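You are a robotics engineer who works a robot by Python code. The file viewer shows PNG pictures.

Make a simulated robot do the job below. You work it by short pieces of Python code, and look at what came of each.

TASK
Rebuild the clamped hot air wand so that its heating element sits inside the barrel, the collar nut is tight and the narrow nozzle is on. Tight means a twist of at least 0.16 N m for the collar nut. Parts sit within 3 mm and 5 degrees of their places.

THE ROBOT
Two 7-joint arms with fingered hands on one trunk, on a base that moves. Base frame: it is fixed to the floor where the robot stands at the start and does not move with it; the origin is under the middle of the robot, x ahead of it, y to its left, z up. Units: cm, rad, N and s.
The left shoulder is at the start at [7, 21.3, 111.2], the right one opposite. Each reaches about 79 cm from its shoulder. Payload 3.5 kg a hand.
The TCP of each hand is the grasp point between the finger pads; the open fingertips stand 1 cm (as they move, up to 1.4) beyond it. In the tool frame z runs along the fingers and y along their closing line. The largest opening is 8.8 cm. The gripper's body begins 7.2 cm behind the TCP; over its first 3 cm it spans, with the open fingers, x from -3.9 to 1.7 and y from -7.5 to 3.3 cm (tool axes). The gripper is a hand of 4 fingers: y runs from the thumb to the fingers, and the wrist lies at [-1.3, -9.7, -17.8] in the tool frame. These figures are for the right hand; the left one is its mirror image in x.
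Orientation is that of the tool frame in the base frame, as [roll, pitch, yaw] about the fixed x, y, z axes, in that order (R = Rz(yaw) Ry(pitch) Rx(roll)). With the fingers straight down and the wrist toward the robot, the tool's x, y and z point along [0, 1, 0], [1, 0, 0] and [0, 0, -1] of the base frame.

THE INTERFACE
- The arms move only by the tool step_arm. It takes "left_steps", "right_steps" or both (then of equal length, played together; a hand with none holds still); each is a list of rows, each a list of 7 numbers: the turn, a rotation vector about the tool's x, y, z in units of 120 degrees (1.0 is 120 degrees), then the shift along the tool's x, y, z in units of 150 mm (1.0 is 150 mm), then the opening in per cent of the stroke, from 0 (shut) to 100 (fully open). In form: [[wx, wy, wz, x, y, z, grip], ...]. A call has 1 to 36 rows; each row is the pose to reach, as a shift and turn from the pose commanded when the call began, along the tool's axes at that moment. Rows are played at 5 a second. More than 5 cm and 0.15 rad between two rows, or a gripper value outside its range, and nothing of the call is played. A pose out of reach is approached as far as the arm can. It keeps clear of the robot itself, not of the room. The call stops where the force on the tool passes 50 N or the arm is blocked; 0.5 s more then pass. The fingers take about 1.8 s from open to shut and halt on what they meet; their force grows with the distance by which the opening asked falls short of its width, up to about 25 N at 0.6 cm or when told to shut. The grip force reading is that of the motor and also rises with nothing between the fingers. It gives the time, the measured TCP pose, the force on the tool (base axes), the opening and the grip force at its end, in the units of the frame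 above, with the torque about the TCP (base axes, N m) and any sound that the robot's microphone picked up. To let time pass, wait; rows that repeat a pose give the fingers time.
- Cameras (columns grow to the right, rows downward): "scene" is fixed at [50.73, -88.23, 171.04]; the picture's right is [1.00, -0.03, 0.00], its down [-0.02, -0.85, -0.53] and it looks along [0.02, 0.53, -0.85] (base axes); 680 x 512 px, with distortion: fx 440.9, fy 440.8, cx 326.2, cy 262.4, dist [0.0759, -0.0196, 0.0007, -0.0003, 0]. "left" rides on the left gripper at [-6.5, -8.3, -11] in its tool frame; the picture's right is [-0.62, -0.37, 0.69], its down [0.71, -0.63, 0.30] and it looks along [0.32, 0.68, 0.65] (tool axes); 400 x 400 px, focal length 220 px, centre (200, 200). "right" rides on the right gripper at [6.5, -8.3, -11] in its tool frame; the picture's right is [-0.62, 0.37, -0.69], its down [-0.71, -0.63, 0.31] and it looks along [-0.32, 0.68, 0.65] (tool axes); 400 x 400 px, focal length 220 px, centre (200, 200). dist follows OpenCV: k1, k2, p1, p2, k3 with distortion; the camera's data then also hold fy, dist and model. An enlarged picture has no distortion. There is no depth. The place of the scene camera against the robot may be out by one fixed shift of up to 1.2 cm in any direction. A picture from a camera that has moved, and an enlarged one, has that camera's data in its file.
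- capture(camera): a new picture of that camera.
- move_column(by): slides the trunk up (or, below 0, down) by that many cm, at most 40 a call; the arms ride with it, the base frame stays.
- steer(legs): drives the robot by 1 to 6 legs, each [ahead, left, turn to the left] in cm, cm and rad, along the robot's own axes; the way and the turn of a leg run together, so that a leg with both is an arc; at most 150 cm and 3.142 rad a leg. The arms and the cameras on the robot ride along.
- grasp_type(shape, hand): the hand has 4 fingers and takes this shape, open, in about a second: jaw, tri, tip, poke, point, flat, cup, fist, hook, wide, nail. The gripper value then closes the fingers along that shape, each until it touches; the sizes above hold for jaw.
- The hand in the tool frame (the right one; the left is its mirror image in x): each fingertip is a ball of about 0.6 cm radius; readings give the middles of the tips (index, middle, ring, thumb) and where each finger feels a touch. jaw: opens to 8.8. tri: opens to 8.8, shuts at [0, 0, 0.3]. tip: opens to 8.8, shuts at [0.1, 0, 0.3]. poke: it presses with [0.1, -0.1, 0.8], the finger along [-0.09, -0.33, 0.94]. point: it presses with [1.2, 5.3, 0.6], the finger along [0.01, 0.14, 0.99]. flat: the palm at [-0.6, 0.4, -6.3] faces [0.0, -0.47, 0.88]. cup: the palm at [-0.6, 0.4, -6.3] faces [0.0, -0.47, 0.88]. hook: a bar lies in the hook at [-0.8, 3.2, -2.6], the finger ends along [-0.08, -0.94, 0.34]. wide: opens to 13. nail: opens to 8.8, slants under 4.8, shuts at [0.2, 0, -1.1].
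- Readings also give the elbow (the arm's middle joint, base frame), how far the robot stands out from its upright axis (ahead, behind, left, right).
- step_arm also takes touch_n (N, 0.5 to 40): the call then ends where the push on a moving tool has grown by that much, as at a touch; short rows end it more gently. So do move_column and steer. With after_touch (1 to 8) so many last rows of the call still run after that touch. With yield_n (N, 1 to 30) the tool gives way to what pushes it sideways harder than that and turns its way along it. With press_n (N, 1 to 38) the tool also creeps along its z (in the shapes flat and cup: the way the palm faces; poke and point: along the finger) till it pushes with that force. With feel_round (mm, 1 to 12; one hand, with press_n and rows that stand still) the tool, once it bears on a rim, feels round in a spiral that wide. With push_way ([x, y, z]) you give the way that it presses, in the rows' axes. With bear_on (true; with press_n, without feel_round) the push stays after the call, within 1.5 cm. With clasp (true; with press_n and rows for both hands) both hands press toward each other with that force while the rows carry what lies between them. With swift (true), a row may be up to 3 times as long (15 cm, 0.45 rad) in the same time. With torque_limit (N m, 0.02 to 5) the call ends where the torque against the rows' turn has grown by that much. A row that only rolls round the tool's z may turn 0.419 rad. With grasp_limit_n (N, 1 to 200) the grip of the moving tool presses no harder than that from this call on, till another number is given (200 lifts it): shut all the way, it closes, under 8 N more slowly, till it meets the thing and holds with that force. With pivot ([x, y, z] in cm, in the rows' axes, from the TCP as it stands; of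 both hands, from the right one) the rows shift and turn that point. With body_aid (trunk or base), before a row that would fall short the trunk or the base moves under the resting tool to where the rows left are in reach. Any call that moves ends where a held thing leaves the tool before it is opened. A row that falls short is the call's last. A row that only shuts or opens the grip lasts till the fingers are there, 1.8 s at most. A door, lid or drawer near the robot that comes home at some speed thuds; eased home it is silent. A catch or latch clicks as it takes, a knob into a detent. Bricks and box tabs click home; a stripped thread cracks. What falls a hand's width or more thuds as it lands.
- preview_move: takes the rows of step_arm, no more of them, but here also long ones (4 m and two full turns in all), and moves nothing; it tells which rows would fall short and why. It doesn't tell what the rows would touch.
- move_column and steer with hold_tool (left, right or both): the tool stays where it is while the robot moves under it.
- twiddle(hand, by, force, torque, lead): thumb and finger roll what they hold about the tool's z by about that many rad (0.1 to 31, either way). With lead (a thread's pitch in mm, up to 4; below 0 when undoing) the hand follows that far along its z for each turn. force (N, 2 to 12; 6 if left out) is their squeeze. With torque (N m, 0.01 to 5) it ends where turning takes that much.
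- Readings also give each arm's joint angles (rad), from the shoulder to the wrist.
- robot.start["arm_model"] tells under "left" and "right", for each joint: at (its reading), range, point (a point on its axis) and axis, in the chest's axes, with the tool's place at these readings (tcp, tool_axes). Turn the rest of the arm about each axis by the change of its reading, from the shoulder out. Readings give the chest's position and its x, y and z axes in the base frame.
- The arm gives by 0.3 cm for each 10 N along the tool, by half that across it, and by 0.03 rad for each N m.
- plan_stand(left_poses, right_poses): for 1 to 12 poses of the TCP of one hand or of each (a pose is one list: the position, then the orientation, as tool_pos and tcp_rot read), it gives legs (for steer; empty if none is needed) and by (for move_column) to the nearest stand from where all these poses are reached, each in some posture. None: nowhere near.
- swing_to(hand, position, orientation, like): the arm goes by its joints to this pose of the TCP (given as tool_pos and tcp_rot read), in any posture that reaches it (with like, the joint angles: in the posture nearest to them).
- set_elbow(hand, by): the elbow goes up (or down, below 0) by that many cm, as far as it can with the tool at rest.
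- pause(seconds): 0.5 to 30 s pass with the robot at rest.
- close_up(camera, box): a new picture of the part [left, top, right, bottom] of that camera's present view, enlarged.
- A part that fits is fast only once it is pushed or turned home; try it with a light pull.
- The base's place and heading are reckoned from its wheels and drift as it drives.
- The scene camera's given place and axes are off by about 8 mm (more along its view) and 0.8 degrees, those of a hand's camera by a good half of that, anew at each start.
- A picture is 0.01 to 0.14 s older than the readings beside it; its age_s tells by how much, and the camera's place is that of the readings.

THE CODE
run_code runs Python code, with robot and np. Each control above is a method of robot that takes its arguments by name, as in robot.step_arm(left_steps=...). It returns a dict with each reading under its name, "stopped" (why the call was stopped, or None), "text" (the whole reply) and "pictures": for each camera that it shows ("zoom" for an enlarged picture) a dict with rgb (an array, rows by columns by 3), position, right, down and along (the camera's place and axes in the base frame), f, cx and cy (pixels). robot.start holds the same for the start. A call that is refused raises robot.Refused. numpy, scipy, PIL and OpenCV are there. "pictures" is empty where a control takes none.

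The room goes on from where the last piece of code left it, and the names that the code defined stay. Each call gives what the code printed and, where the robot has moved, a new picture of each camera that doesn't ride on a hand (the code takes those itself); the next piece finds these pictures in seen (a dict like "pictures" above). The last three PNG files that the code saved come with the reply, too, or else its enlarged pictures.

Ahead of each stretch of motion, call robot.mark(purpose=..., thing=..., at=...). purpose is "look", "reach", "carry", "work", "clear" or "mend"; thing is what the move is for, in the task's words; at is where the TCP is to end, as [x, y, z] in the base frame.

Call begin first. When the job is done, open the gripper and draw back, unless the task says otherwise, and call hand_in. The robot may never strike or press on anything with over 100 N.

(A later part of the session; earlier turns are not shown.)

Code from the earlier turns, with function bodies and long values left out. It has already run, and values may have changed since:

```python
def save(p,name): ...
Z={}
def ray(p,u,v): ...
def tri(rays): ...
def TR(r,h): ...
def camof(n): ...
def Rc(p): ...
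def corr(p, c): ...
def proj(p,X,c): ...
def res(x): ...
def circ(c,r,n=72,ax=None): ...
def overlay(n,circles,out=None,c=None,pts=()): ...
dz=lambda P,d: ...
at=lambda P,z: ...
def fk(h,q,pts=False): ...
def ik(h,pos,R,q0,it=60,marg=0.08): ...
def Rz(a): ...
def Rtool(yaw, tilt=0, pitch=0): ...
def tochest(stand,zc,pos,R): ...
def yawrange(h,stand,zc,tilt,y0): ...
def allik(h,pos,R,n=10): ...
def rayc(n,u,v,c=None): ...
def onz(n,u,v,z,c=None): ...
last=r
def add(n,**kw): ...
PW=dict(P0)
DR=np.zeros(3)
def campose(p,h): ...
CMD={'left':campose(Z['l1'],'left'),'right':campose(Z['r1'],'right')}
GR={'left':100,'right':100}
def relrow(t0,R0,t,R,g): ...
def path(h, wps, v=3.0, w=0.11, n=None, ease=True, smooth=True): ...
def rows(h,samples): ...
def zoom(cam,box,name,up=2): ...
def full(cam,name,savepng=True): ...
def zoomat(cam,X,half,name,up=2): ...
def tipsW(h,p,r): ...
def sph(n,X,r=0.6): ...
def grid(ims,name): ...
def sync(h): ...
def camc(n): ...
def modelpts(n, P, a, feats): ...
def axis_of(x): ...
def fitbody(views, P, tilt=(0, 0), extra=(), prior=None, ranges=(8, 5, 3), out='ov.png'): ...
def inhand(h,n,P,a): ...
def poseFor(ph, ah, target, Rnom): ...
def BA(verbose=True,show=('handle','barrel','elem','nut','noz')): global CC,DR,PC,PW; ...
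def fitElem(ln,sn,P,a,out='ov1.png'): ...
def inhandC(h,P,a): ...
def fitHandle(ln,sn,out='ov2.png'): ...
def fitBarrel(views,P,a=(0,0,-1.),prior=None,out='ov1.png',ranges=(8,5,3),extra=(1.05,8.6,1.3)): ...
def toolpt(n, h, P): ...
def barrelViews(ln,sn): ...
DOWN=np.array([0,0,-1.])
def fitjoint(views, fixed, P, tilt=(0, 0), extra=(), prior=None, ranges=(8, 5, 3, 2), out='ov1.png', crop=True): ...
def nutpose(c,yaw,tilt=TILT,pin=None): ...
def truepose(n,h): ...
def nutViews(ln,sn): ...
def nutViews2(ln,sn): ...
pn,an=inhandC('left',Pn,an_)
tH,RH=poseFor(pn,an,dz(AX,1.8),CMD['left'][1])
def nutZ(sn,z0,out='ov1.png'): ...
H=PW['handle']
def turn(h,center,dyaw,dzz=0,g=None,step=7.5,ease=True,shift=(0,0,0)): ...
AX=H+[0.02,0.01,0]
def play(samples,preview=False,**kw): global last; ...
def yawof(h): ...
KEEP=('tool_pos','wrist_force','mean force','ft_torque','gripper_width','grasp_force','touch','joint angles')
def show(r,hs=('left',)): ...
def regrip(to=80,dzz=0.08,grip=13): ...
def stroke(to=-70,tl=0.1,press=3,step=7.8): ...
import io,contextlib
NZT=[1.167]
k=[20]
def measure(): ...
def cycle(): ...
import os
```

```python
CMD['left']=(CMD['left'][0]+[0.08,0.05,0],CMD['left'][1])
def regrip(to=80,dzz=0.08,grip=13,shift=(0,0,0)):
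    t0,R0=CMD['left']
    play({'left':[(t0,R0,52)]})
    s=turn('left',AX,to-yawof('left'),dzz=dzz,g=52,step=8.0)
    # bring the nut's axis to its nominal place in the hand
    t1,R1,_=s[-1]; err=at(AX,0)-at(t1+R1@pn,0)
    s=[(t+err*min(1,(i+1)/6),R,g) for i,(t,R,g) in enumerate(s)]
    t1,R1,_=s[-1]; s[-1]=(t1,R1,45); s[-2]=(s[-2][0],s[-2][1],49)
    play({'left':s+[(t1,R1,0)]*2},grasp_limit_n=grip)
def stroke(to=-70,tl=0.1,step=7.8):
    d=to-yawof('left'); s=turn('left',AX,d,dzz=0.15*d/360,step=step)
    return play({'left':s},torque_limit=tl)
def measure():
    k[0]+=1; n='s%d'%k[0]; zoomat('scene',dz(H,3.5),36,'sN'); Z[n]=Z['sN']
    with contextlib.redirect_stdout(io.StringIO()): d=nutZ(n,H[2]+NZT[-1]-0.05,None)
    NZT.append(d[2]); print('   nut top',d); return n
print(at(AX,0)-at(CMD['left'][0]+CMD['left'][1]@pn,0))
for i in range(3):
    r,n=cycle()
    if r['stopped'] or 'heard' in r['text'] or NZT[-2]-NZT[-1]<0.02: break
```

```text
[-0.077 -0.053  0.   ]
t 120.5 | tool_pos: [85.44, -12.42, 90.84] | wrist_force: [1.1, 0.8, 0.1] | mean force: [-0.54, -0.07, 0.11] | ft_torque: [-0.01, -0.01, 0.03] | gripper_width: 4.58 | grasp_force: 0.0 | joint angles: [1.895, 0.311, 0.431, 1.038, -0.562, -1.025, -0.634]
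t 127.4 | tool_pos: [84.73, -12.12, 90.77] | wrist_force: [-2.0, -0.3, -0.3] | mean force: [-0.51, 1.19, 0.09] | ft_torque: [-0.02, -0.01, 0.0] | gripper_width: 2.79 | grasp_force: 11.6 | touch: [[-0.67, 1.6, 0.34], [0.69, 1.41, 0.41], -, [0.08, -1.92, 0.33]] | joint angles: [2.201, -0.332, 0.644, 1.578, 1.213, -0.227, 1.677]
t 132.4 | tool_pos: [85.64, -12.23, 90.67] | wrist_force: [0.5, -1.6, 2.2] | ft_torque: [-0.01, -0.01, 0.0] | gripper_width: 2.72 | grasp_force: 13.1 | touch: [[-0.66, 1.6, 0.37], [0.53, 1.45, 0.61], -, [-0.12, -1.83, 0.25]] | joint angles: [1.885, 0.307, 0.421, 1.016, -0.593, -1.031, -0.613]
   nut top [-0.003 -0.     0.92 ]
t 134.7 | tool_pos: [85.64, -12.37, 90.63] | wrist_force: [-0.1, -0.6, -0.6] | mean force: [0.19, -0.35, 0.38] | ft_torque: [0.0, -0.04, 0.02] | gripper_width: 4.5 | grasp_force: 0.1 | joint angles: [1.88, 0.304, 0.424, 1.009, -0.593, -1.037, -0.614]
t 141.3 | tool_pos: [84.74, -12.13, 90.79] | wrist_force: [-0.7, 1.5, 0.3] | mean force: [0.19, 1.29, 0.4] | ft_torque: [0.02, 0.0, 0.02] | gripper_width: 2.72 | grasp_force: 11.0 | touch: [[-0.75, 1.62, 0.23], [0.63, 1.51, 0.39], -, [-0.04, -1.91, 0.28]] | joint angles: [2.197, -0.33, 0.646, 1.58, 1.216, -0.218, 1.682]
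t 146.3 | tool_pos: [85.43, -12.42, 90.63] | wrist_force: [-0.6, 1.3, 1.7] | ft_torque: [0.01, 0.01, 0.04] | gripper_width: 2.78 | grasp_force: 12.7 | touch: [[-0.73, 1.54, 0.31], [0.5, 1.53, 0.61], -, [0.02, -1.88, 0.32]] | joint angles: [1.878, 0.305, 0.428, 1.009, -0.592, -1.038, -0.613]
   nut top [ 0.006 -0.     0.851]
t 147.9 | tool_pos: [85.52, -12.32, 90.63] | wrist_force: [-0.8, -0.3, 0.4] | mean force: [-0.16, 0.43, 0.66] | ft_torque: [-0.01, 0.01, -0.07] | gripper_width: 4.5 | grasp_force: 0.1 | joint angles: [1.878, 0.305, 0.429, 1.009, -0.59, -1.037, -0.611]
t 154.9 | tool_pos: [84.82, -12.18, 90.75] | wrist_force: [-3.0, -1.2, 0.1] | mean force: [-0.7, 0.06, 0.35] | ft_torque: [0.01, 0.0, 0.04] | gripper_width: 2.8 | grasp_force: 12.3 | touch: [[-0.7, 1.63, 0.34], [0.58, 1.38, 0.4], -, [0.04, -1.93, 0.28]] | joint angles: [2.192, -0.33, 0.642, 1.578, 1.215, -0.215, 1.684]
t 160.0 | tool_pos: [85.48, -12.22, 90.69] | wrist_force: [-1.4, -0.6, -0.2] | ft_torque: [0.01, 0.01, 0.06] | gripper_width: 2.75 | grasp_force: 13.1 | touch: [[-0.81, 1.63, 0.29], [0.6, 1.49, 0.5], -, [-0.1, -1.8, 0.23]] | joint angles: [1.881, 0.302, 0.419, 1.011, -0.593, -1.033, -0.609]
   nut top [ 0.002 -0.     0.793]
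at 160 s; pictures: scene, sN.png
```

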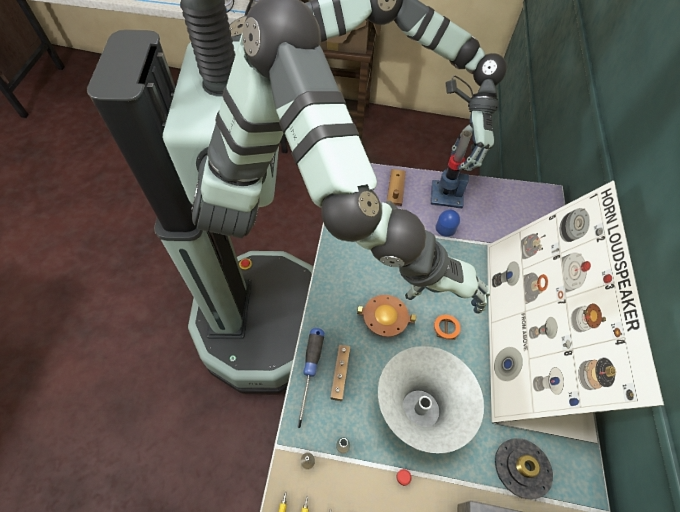

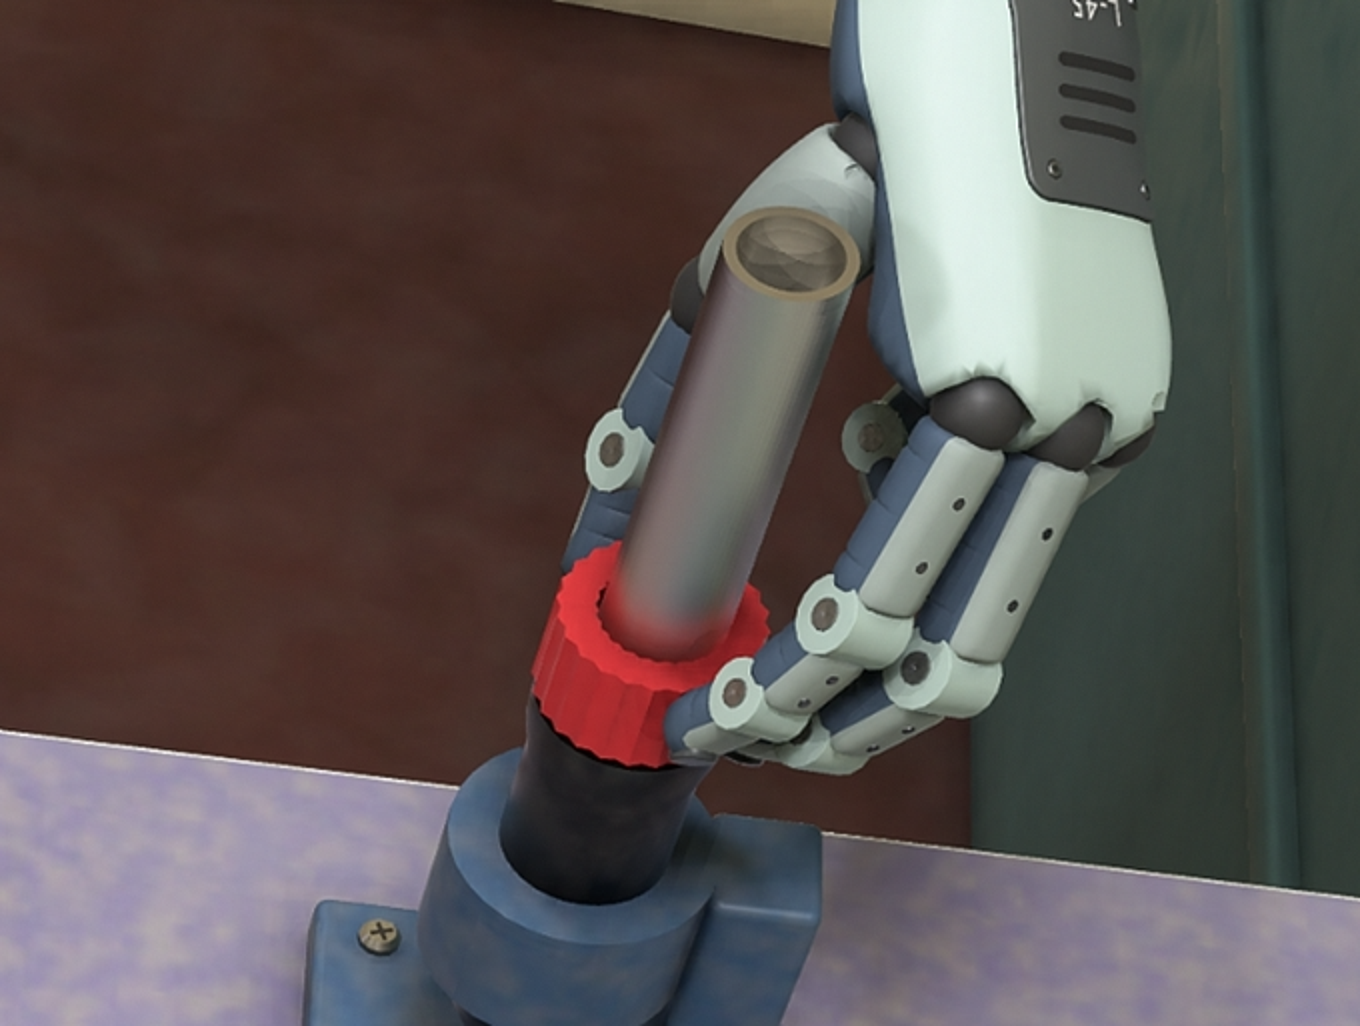

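```python
for i in range(3):
    r,n=cycle()
    if r['stopped'] or 'heard' in r['text'] or NZT[-2]-NZT[-1]<0.035: break
print(yawof('left'))
```

```text
t 162.1 | tool_pos: [85.52, -12.46, 90.6] | wrist_force: [0.5, -0.7, -0.4] | mean force: [-0.34, -0.14, -0.11] | ft_torque: [0.0, 0.0, 0.0] | gripper_width: 4.51 | grasp_force: 0.0 | joint angles: [1.881, 0.298, 0.419, 1.014, -0.592, -1.03, -0.606]
t 168.7 | tool_pos: [84.8, -12.25, 90.51] | wrist_force: [0.7, 1.8, 0.5] | mean force: [-0.02, 1.28, 0.09] | ft_torque: [-0.05, 0.01, 0.05] | gripper_width: 2.96 | grasp_force: 9.3 | touch: [[-0.69, 1.56, 0.24], [0.58, 1.62, 0.33], -, [-0.03, -1.78, 0.25]] | joint angles: [2.189, -0.333, 0.644, 1.569, 1.215, -0.223, 1.677]
t 173.7 | tool_pos: [85.55, -12.32, 90.56] | wrist_force: [-1.2, 2.5, -0.5] | ft_torque: [0.02, -0.01, 0.03] | gripper_width: 2.81 | grasp_force: 13.0 | touch: [[-0.79, 1.58, 0.33], [0.65, 1.44, 0.5], -, [0.0, -1.95, 0.32]] | joint angles: [1.881, 0.3, 0.414, 1.016, -0.599, -1.026, -0.609]
   nut top [ 0.005 -0.     0.732]
t 175.2 | tool_pos: [85.57, -12.42, 90.6] | wrist_force: [0.6, 0.3, 0.0] | mean force: [-0.39, 0.74, -0.5] | ft_torque: [0.01, -0.02, 0.0] | gripper_width: 4.61 | grasp_force: 0.1 | joint angles: [1.878, 0.298, 0.417, 1.011, -0.597, -1.03, -0.607]
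t 181.5 | tool_pos: [84.7, -12.13, 90.62] | wrist_force: [-0.8, 1.8, 0.4] | mean force: [-0.3, 1.18, -0.01] | ft_torque: [0.01, 0.01, -0.01] | gripper_width: 2.92 | grasp_force: 9.0 | touch: [[-0.77, 1.64, 0.3], [0.51, 1.45, 0.43], -, [-0.01, -1.87, 0.22]] | joint angles: [2.196, -0.333, 0.644, 1.576, 1.215, -0.225, 1.681]
t 186.5 | tool_pos: [85.54, -12.28, 90.55] | wrist_force: [0.6, 2.9, 1.4] | ft_torque: [0.02, -0.02, 0.04] | gripper_width: 2.7 | grasp_force: 12.9 | touch: [[-0.81, 1.62, 0.31], [0.53, 1.53, 0.53], -, [-0.08, -1.89, 0.32]] | joint angles: [1.881, 0.3, 0.414, 1.011, -0.6, -1.03, -0.607]
   nut top [ 0.005 -0.     0.668]
t 188.0 | tool_pos: [85.43, -12.41, 90.39] | wrist_force: [-0.4, -0.6, 1.0] | mean force: [0.63, 0.66, 0.94] | ft_torque: [-0.01, -0.02, -0.02] | gripper_width: 4.51 | grasp_force: 0.1 | joint angles: [1.881, 0.298, 0.412, 1.014, -0.6, -1.026, -0.607]
t 195.2 | tool_pos: [84.77, -12.14, 90.4] | wrist_force: [-1.9, -0.5, -0.2] | mean force: [-0.62, 0.8, -0.02] | ft_torque: [-0.01, 0.0, 0.01] | gripper_width: 2.84 | grasp_force: 12.9 | touch: [[-0.66, 1.64, 0.33], [0.6, 1.64, 0.4], -, [-0.01, -1.81, 0.35]] | joint angles: [2.19, -0.328, 0.644, 1.576, 1.211, -0.216, 1.681]
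t 196.7 | tool_pos: [84.93, -12.02, 90.36] | wrist_force: [-1.5, 0.0, 0.7] | ft_torque: [-0.04, 0.01, 0.08] | gripper_width: 2.76 | grasp_force: 13.1 | touch: [[-0.7, 1.64, 0.29], [0.54, 1.5, 0.43], -, [-0.09, -1.9, 0.24]] | joint angles: [2.271, -0.216, 0.63, 1.81, 1.04, 0.052, 1.543] | stopped in row 5 (left hand): the torque grew by the amount asked; the commanded pose is now the measured one
   nut top [ 0.018 -0.     0.656]
61.63173210458112
at 197 s; pictures: scene, sN.png
```

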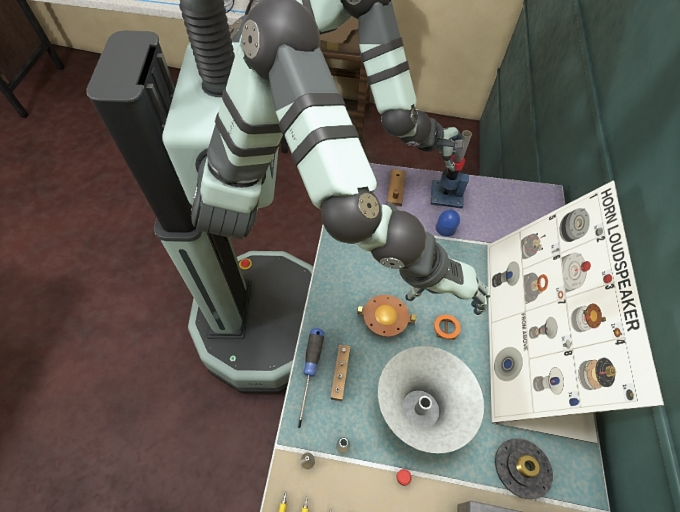

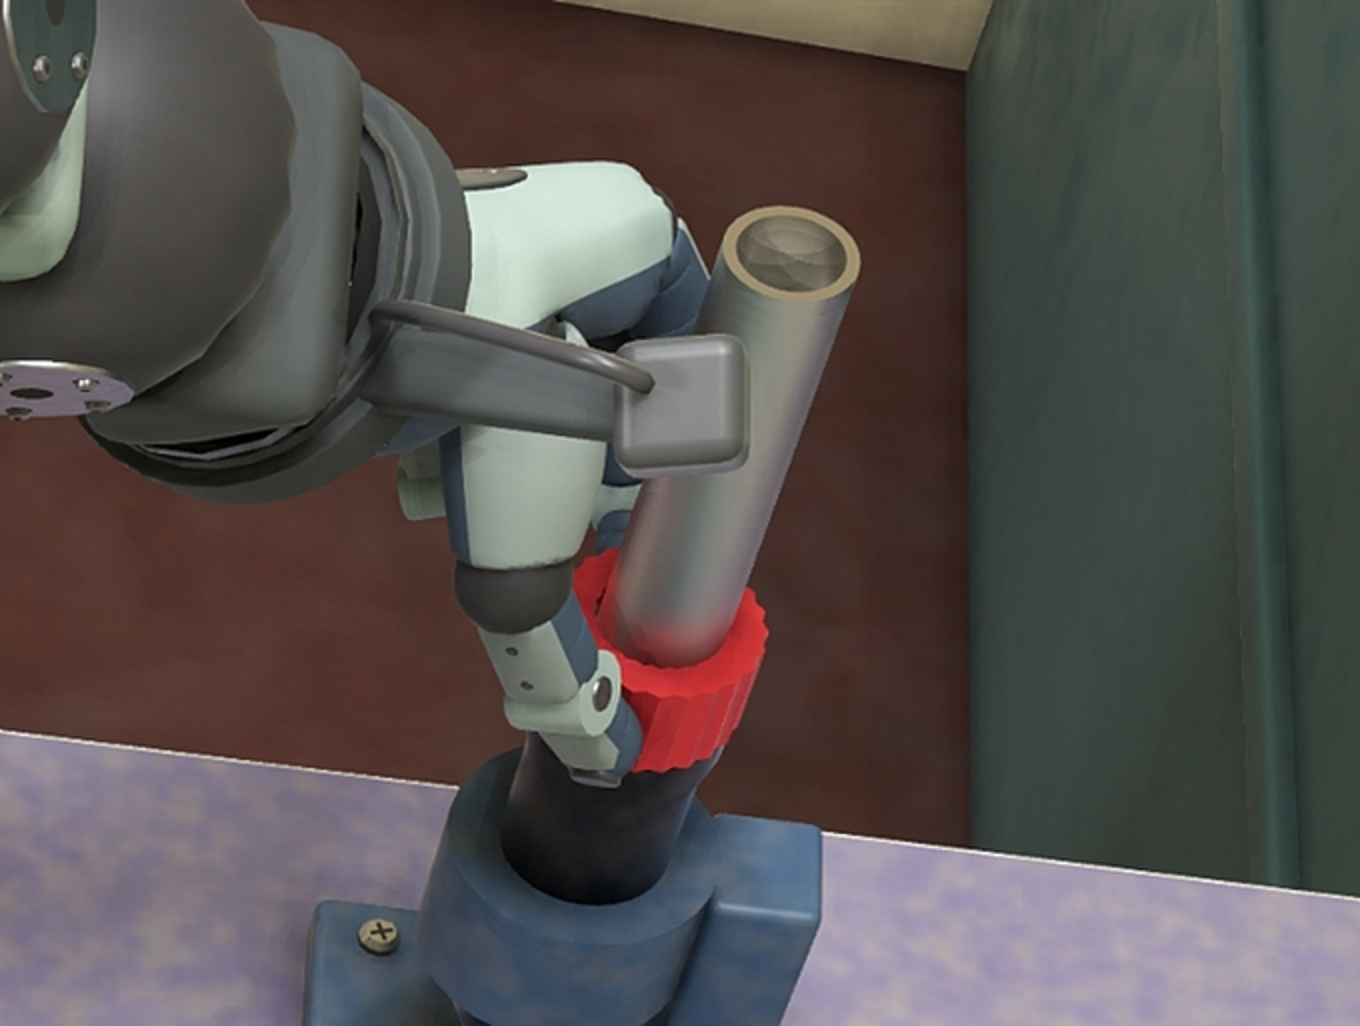

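```python
def rebase():
    t,R=CMD['left']; y=yawof('left'); R=Rz(np.radians(y-0))@Rz(-np.arctan2(RH[1,1],RH[0,1]))@RH
    CMD['left']=(at(AX-R@pn,t[2]),R)
rebase()
zoomat('left',dz(CMD['left'][0],0),66,'lT0')
s=turn('left',AX,-45,dzz=-0.02,step=2.5,ease=False)
r=play({'left':s},torque_limit=0.16,grasp_limit_n=20)
print(yawof('left'))
zoomat('left',dz(CMD['left'][0],0),66,'lT1'); measure()
```

```text
t 198.9 | tool_pos: [84.96, -12.04, 90.35] | wrist_force: [-1.9, -0.1, 1.8] | ft_torque: [0.01, 0.03, 0.22] | gripper_width: 2.65 | grasp_force: 20.4 | touch: [[-0.6, 1.73, 0.31], [0.64, 1.61, 0.44], -, [-0.1, -1.86, 0.18]] | joint angles: [2.304, -0.14, 0.599, 1.902, 0.916, 0.197, 1.391] | stopped in row 6 (left hand): the torque grew by the amount asked; the commanded pose is now the measured one
50.925883469145674
   nut top [ 0.014 -0.     0.659]
at 199 s; pictures: scene, lT0.png, lT1.png, sN.png
```

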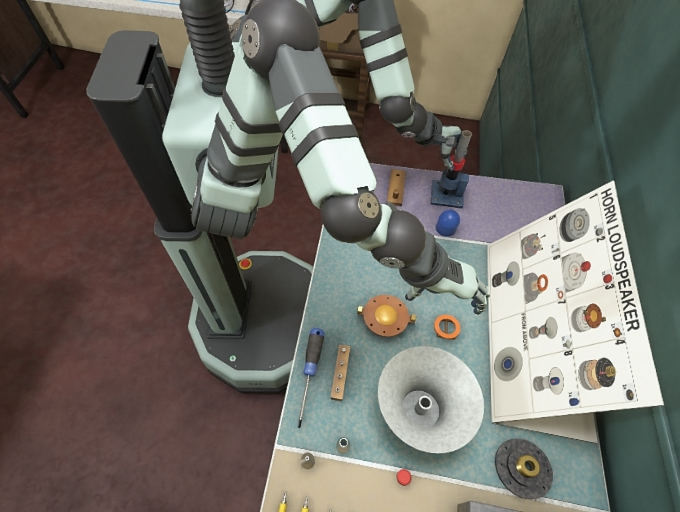

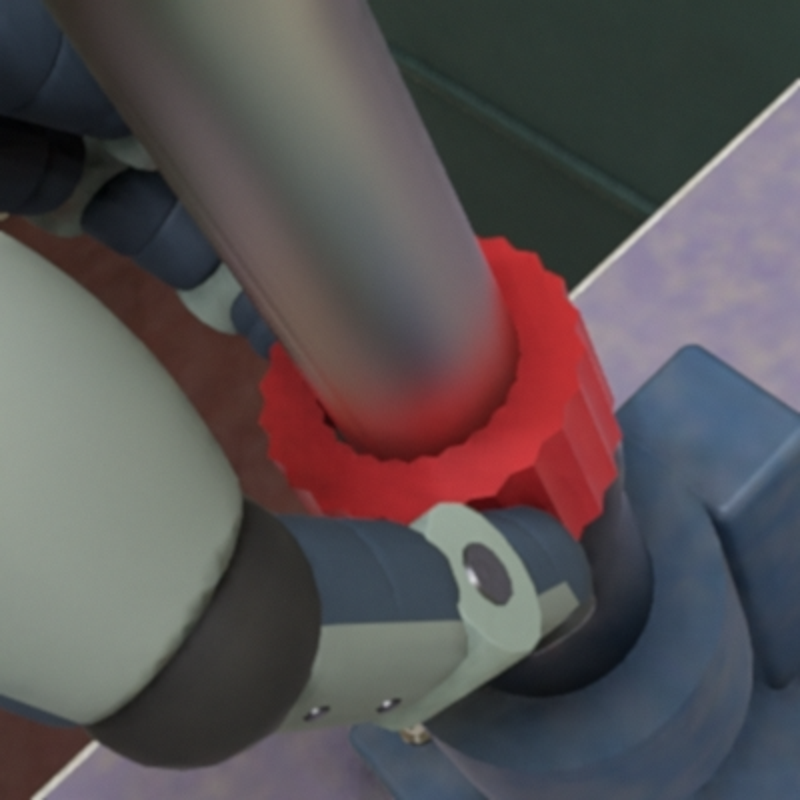

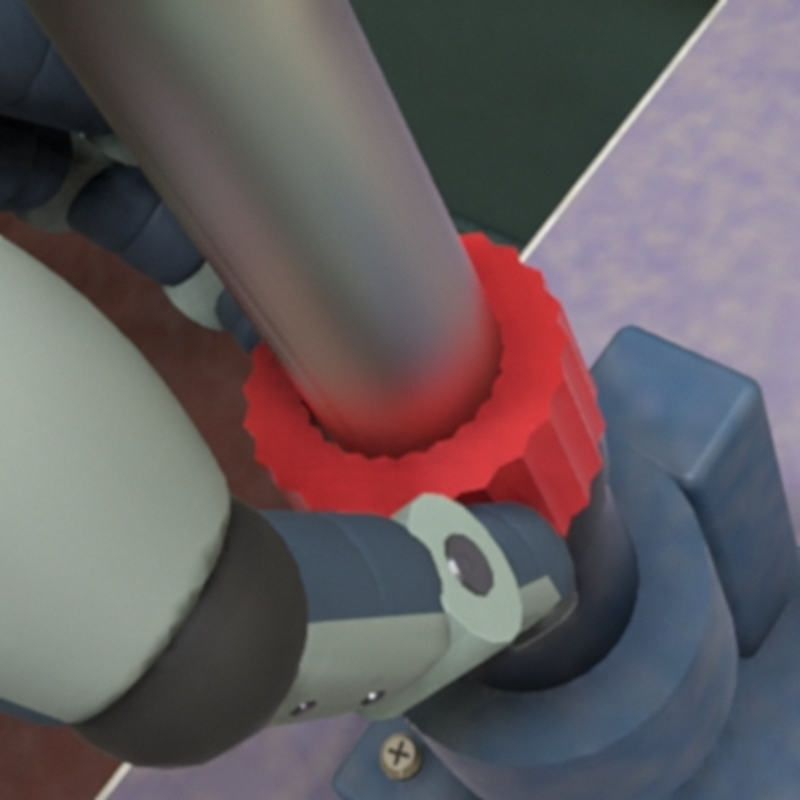

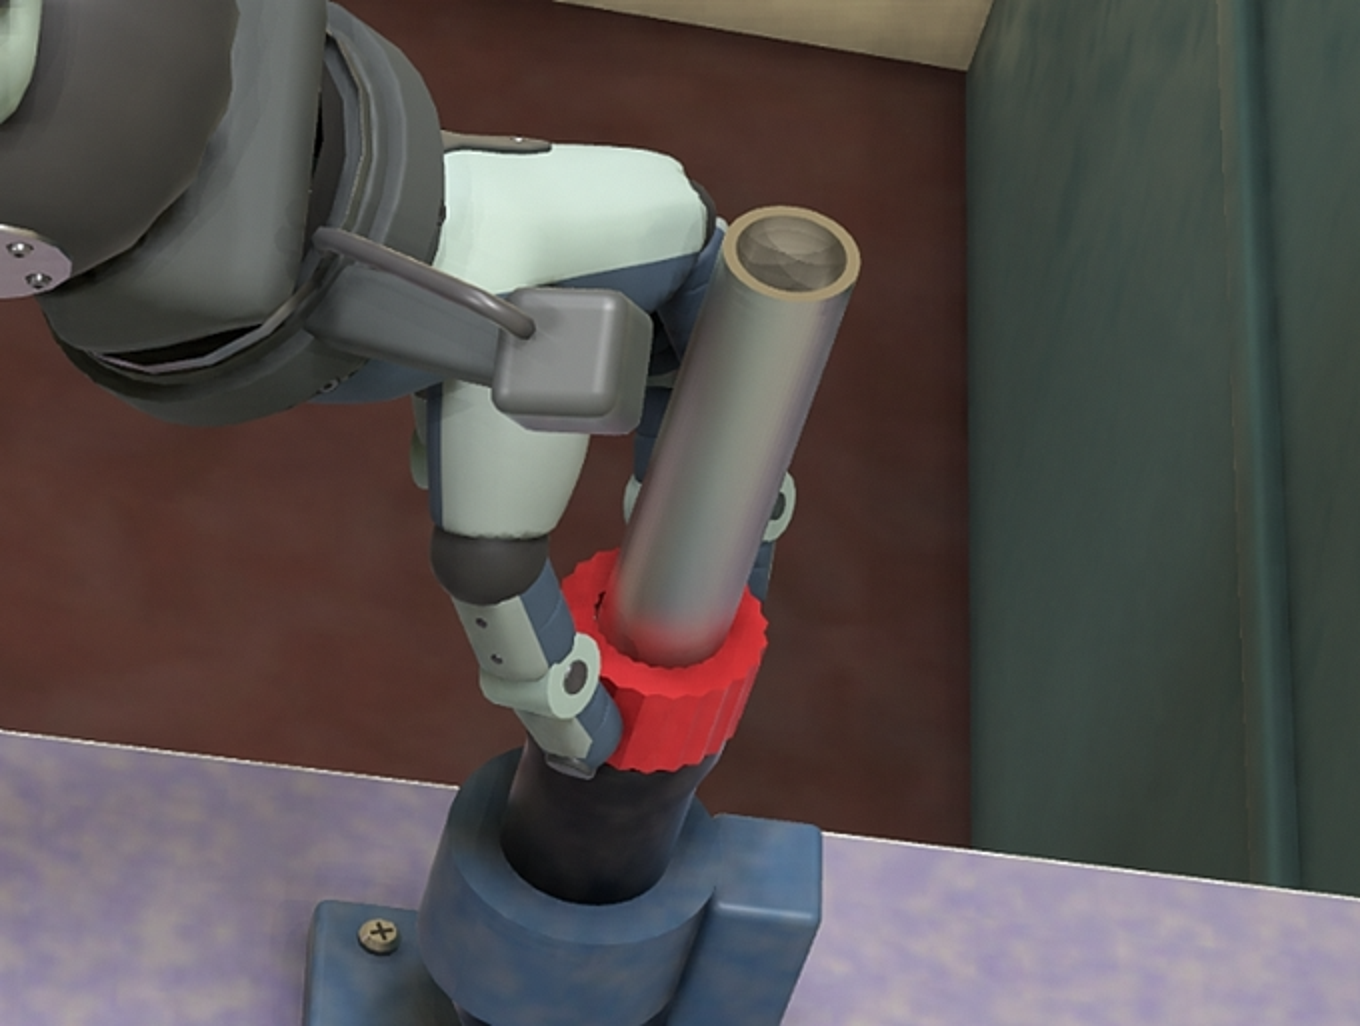

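```python
rebase()
s=turn('left',AX,-3.2,step=1.1,ease=False); s+=[s[-1]]*2
r=play({'left':s},torque_limit=0.1)
print(yawof('left'))
zoomat('left',dz(CMD['left'][0],0),66,'lT2'); measure()
```

```text
t 200.8 | tool_pos: [84.98, -12.04, 90.35] | wrist_force: [-1.9, -3.0, 2.0] | mean force: [-2.1, -2.78, 1.63] | ft_torque: [0.03, 0.04, 0.29] | gripper_width: 2.58 | grasp_force: 19.8 | touch: [[-0.64, 1.67, 0.29], [0.6, 1.61, 0.49], -, [-0.02, -1.83, 0.16]] | joint angles: [2.311, -0.117, 0.586, 1.922, 0.878, 0.232, 1.335]
47.72588346914568
   nut top [ 0.016 -0.     0.651]
at 201 s; pictures: scene, lT2.png, sN.png
```

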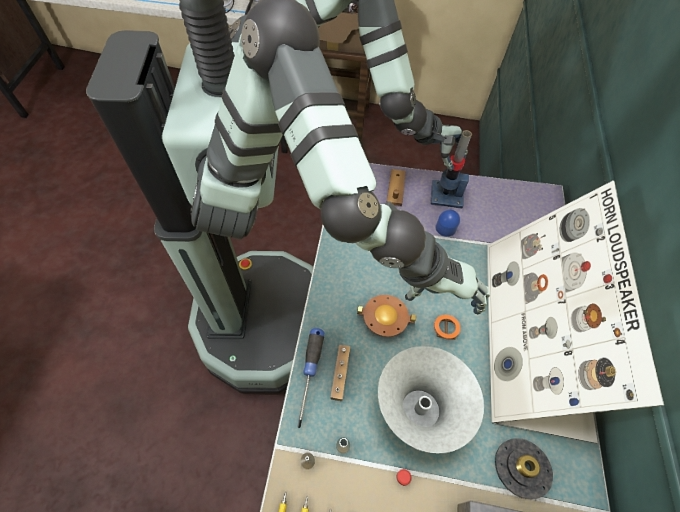

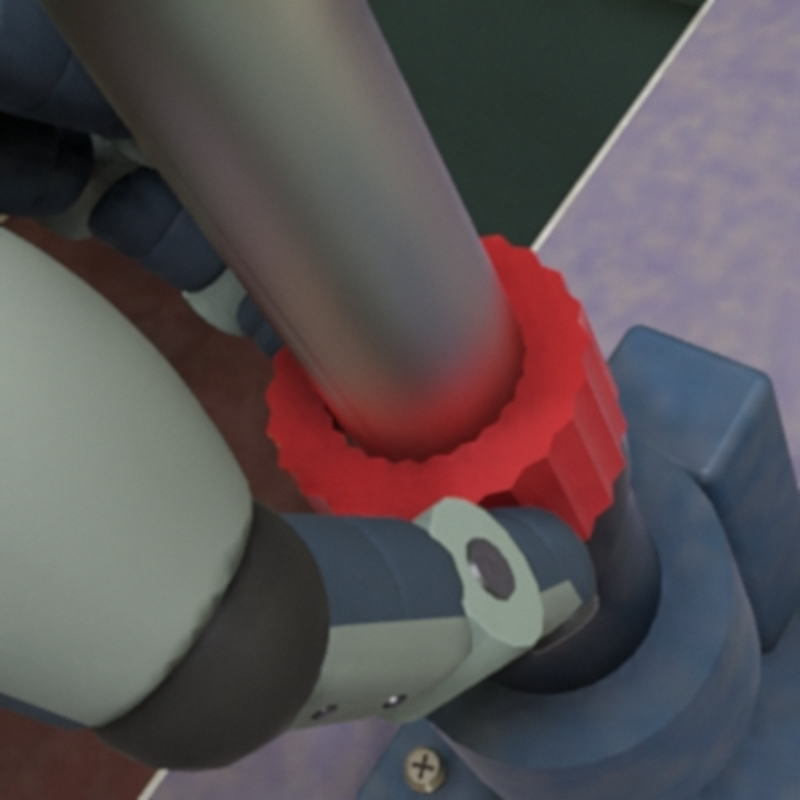

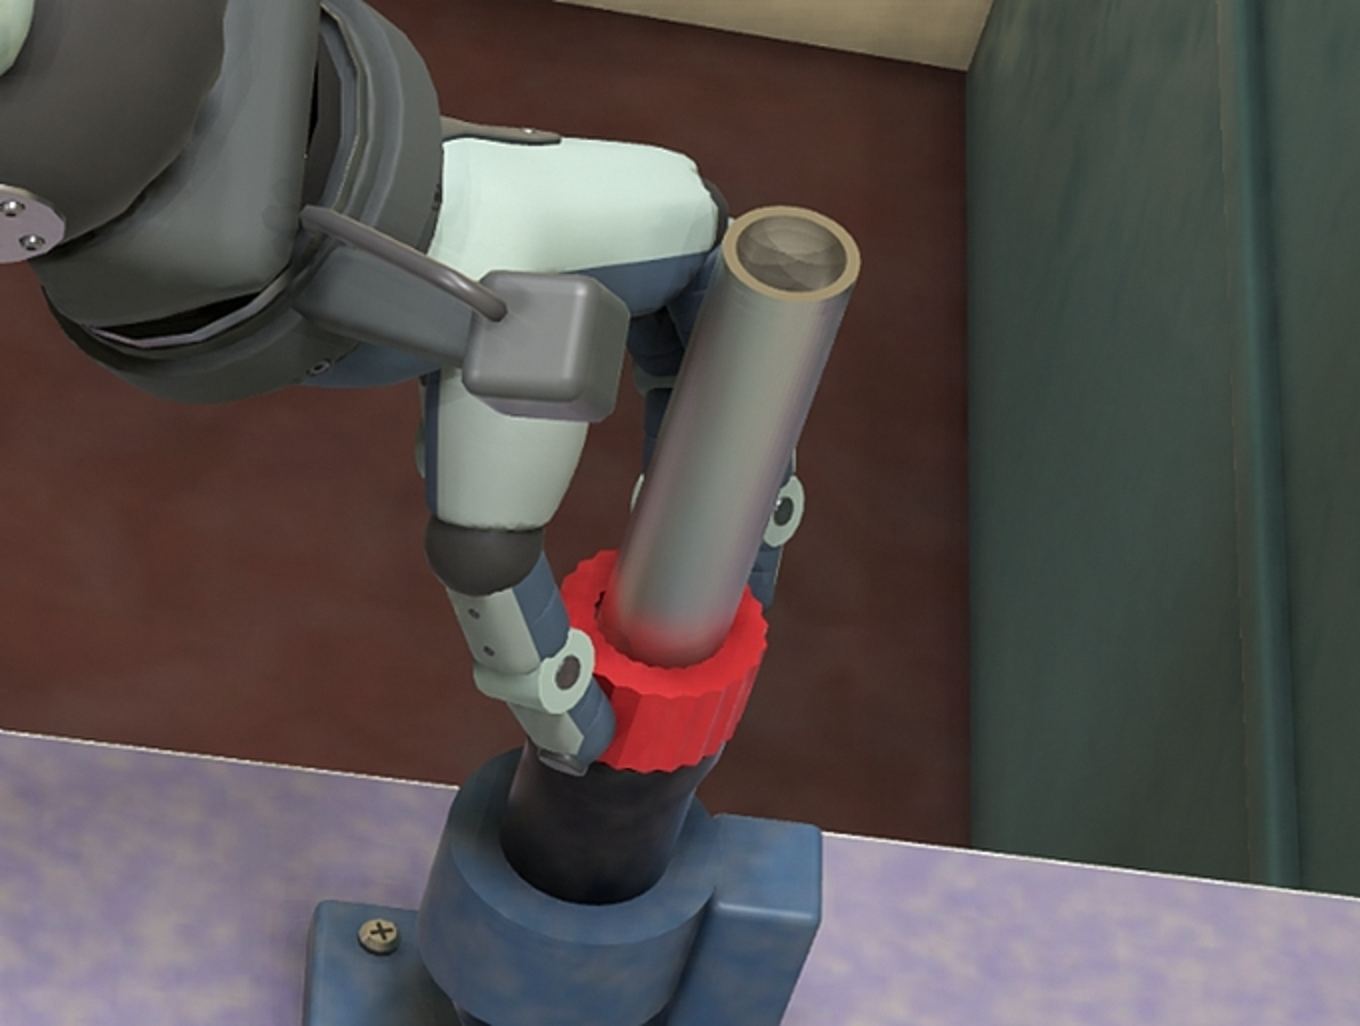

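```python
NZ=PW['noz']; print(NZ,PW['wide'])
zoomat('scene',dz(NZ,-2),32,'sz')
Z['r_noz2']['pose']=0
Q=Rz(DR[2]); O=np.array([60,-20,0.]); NZ0=Q.T@(NZ-O-[DR[0],DR[1],0])+O
overlay('r_noz2',[(NZ0,0.35),(dz(NZ0,-1.7),0.35),(dz(NZ0,-2.6),1.4),(dz(NZ0,-4.05),1.4)],out='ov.png',c=camc('r_noz2'))
print('horn tube',tri([rayc('s_q',482,927),rayc('r1',283,631)]))
print('rim',onz('s_q',316,890,91),onz('r1',177,680,91))
t0,R0=CMD['left']; e=np.array([np.cos(np.radians(138)),np.sin(np.radians(138)),0])
YR=-35
CMD['right']=((TR(last,'right')[0]+campose(robot.capture(camera='right')['pictures']['right'],'right')[0])/2,campose(robot.capture(camera='right')['pictures']['right'],'right')[1])
GR['left']=55
sL=path('left',[(t0+4*e+[0,0,0.8],R0,58),(t0+9*e+[0,0,5],Rtool(35,-22),65),(np.array([69,8,101.]),Rtool(-5,0),70)],n=17)
sR=path('right',[(np.array([56,-69,101.]),Rtool(-22),75),(at(NZ,90),Rtool(YR),56),(at(NZ,84.5),Rtool(YR),52)],n=17)
GR['left']=0
play({'left':sL,'right':sR},preview=True)
print(robot.preview_move(right_steps=rows('right',[(at(NZ,90),Rtool(YR),50),(at(NZ,79.3),Rtool(YR),50),(at(NZ,98),Rtool(YR),50),(np.array([68,-42,106]),Rtool(0),50)]))['text'])
```

```text
[ 47.526 -75.845  82.195] [ 54.324 -73.46   82.245]
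horn tube (array([ 69.716, -67.658,  85.867]), [0.04, 0.04])
rim [ 60.531 -66.749  91.   ] [ 63.917 -60.52   91.   ]
every row is in reach
left fingertips at the last pose, as now bent (base frame): [[71.0, 7.1, 100.8], [71.0, 8.6, 100.8], [68.9, 10.1, 106.7], [66.9, 8.1, 101.0]]
right fingertips at the last pose, as now bent (base frame): [[51.8, -78.1, 84.4], [51.1, -79.3, 84.3], [50.3, -80.4, 84.6], [43.4, -72.8, 84.5]]
right hand would fall short: row 4 (row 4: joint 4 at its end (1 is at the shoulder); short by 21.3 cm and 0.332 rad; another posture of the arm reaches the last pose; with body_aid the robot looks for a place from which the rows are in reach)
right fingertips at the last pose, as now bent (base frame): [[72.8, -41.3, 105.9], [72.9, -42.7, 105.8], [72.9, -44.1, 106.1], [62.9, -41.8, 106.0]]
at 201 s; pictures: scene, sz.png, ov.png
```

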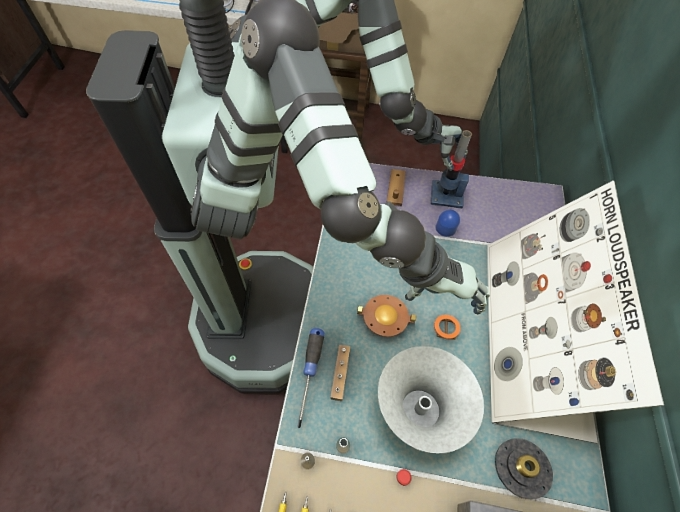

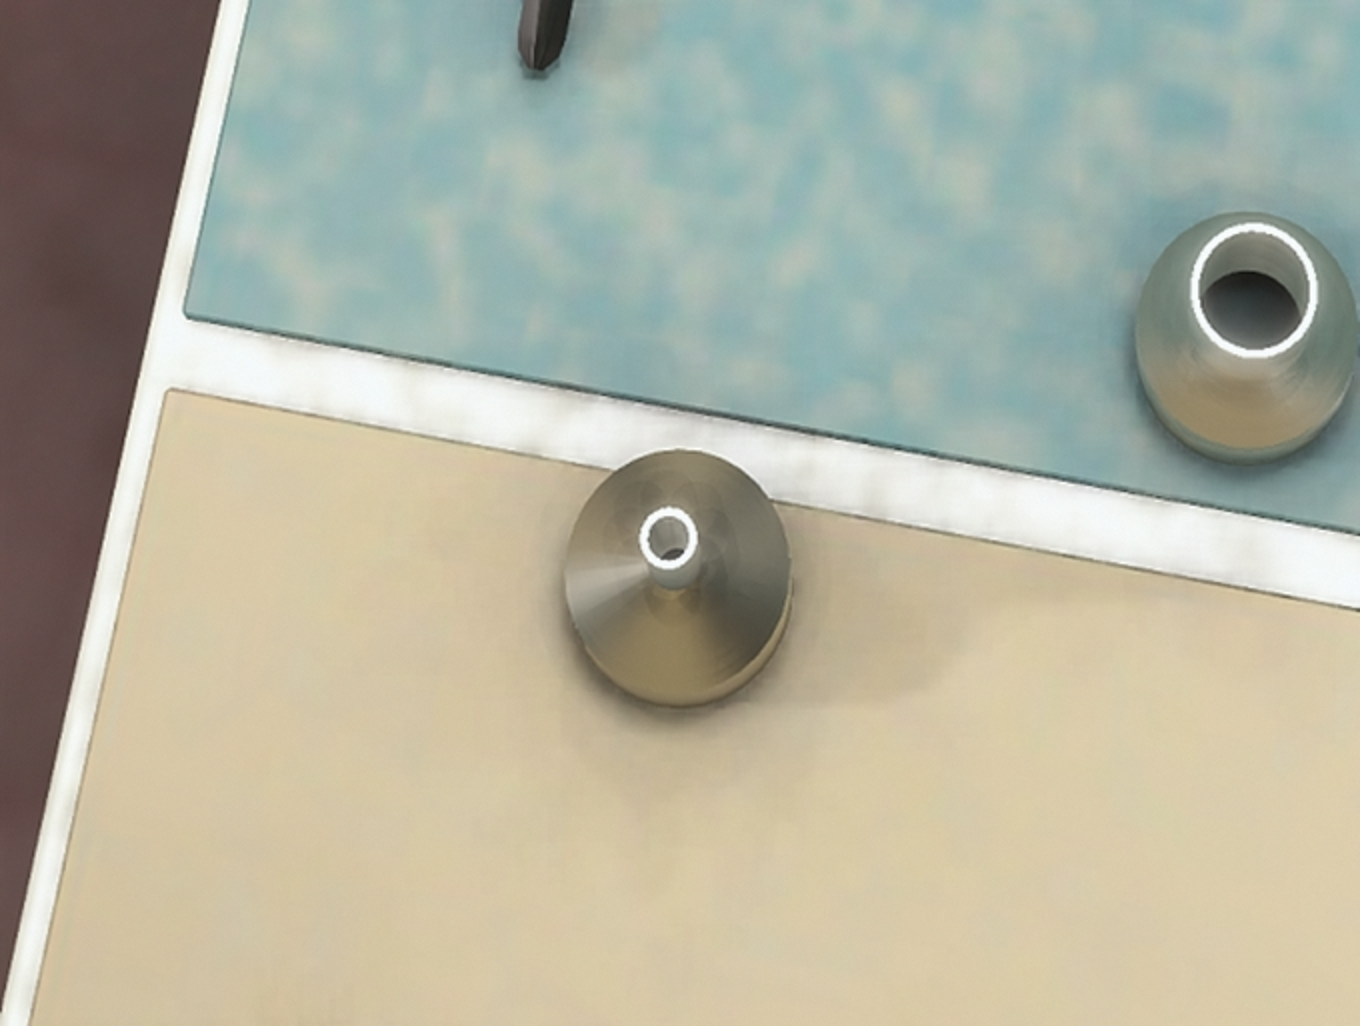

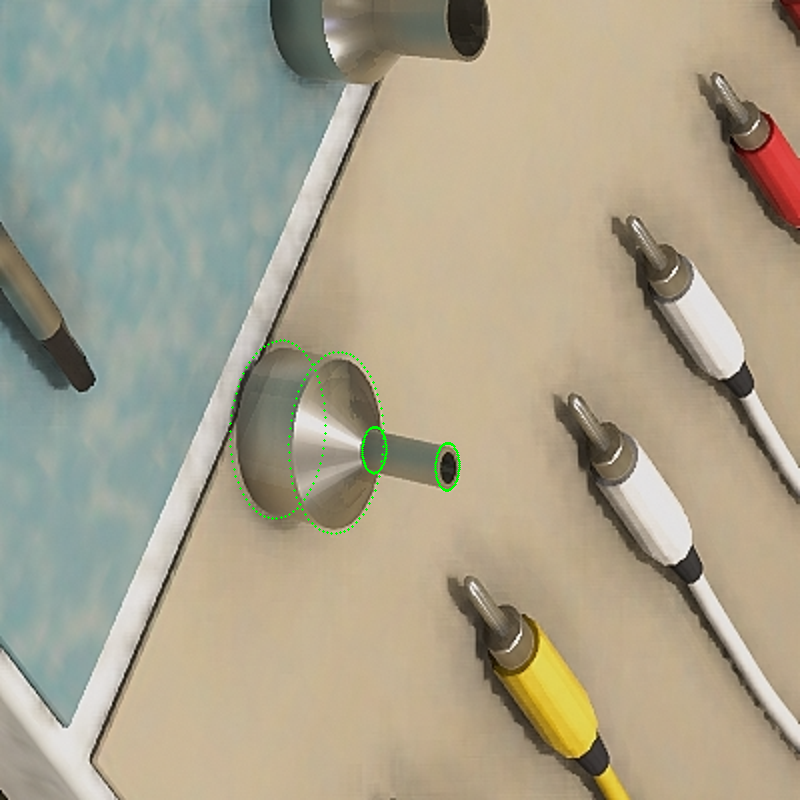

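```python
BT=np.array([85.24,-12.24,99.08])
for yw in (10,25,40):
    seqR=[(np.array([56,-69,101.]),Rtool(-22),75),(at(NZ,90),Rtool(YR),50),(at(NZ,79.3),Rtool(YR),50),(at(NZ,90),Rtool(YR),50),(np.array([58,-72,100]),Rtool(-25),50),(np.array([76,-56,104]),Rtool(-8),50),(np.array([84,-30,105]),Rtool(yw-8),50),(dz(BT,5),Rtool(yw),50),(dz(BT,-0.5),Rtool(yw),50),(dz(BT,8),Rtool(yw),50)]
    seqL=[(t0+9*e+[0,0,5],Rtool(35,-22),65)]+[(np.array([69,8,101.]),Rtool(-5,0),70)]*9
    print(yw); play({'left':seqL,'right':seqR},preview=True)
```

```text
10
right hand would fall short: row 8 (row 8: the arm would meet the robot's body; short by 0.9 cm and 0.0 rad; another posture of the arm reaches the last pose; with body_aid the robot looks for a place from which the rows are in reach)
left fingertips at the last pose, as now bent (base frame): [[71.0, 7.1, 100.8], [71.0, 8.6, 100.8], [68.9, 10.1, 106.7], [66.9, 8.1, 101.0]]
right fingertips at the last pose, as now bent (base frame): [[89.8, -10.7, 107.0], [90.2, -12.0, 106.9], [90.4, -13.4, 107.2], [80.2, -12.9, 107.0]]
25
every row is in reach
left fingertips at the last pose, as now bent (base frame): [[71.0, 7.1, 100.8], [71.0, 8.6, 100.8], [68.9, 10.1, 106.7], [66.9, 8.1, 101.0]]
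right fingertips at the last pose, as now bent (base frame): [[89.3, -9.5, 107.0], [90.0, -10.7, 106.9], [90.6, -12.0, 107.2], [80.6, -14.1, 107.0]]
40
every row is in reach
left fingertips at the last pose, as now bent (base frame): [[71.0, 7.1, 100.8], [71.0, 8.6, 100.8], [68.9, 10.1, 106.7], [66.9, 8.1, 101.0]]
right fingertips at the last pose, as now bent (base frame): [[88.5, -8.5, 106.9], [89.5, -9.5, 106.9], [90.4, -10.6, 107.2], [81.3, -15.2, 107.0]]
at 201 s; pictures: scene
```

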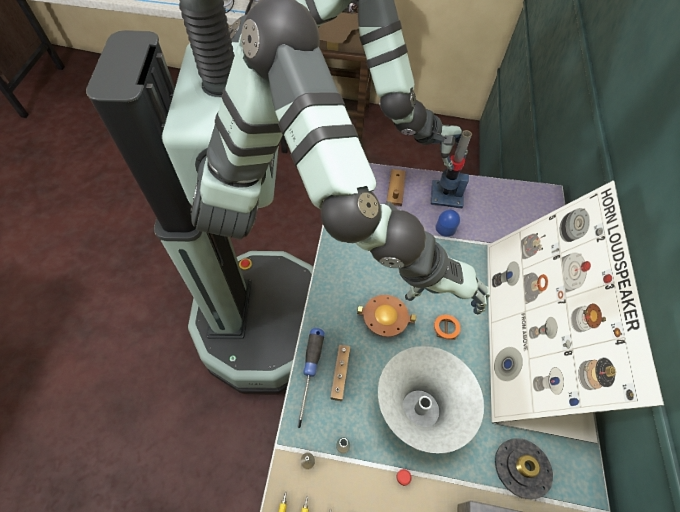

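```python
robot.mark(purpose='clear',thing='collar nut',at=[69,8,101.])
r=play({'left':[(t0,R0,55)]})
robot.mark(purpose='reach',thing='narrow nozzle',at=list(at(NZ,79.3)))
r=robot.grasp_type(shape='tri',hand='right'); show(r,('right',))
r=play({'left':sL,'right':sR})
full('right','r30f'); zoomat('right',at(NZ,80),50,'r30'); print(campose(Z['r30'],'right')[0],CMD['right'][0]); zoomat('scene',dz(H,4.5),32,'s30')
```

```text
t 202.4 | tool_pos: [85.04, -12.0, 90.21] | wrist_force: [-0.2, -0.5, -0.5] | mean force: [-0.65, -0.89, 0.7] | ft_torque: [-0.04, 0.05, -0.02] | gripper_width: 4.81 | grasp_force: 0.0 | joint angles: [2.311, -0.105, 0.583, 1.929, 0.86, 0.248, 1.319]
t 203.3 | R tool_pos: [70.18, -56.94, 107.38] | R wrist_force: [-0.2, -1.2, 0.7] | R ft_torque: [0.01, 0.04, 0.01] | R gripper_width: 8.64 | R grasp_force: 0.0 | R joint angles: [2.786, -0.188, -1.018, 2.087, -0.934, -0.288, -0.264]
t 208.0 | tool_pos: [69.12, 7.93, 101.07] | wrist_force: [0.5, -0.2, 0.7] | ft_torque: [-0.02, 0.02, -0.01] | gripper_width: 5.99 | grasp_force: 0.1 | joint angles: [2.979, 1.203, 0.686, 2.477, 1.26, -0.049, -0.435] | R tool_pos: [47.45, -75.75, 84.52] | R wrist_force: [0.5, 0.5, 0.1] | R ft_torque: [-0.02, 0.01, 0.01] | R gripper_width: 4.67 | R grasp_force: 0.1 | R joint angles: [2.637, 0.759, -1.461, 2.136, -0.92, 0.246, -0.859]
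[ 47.441 -75.761  84.514] [ 47.526 -75.845  84.5  ]
at 208 s; pictures: scene, r30f.png, r30.png, s30.png
```

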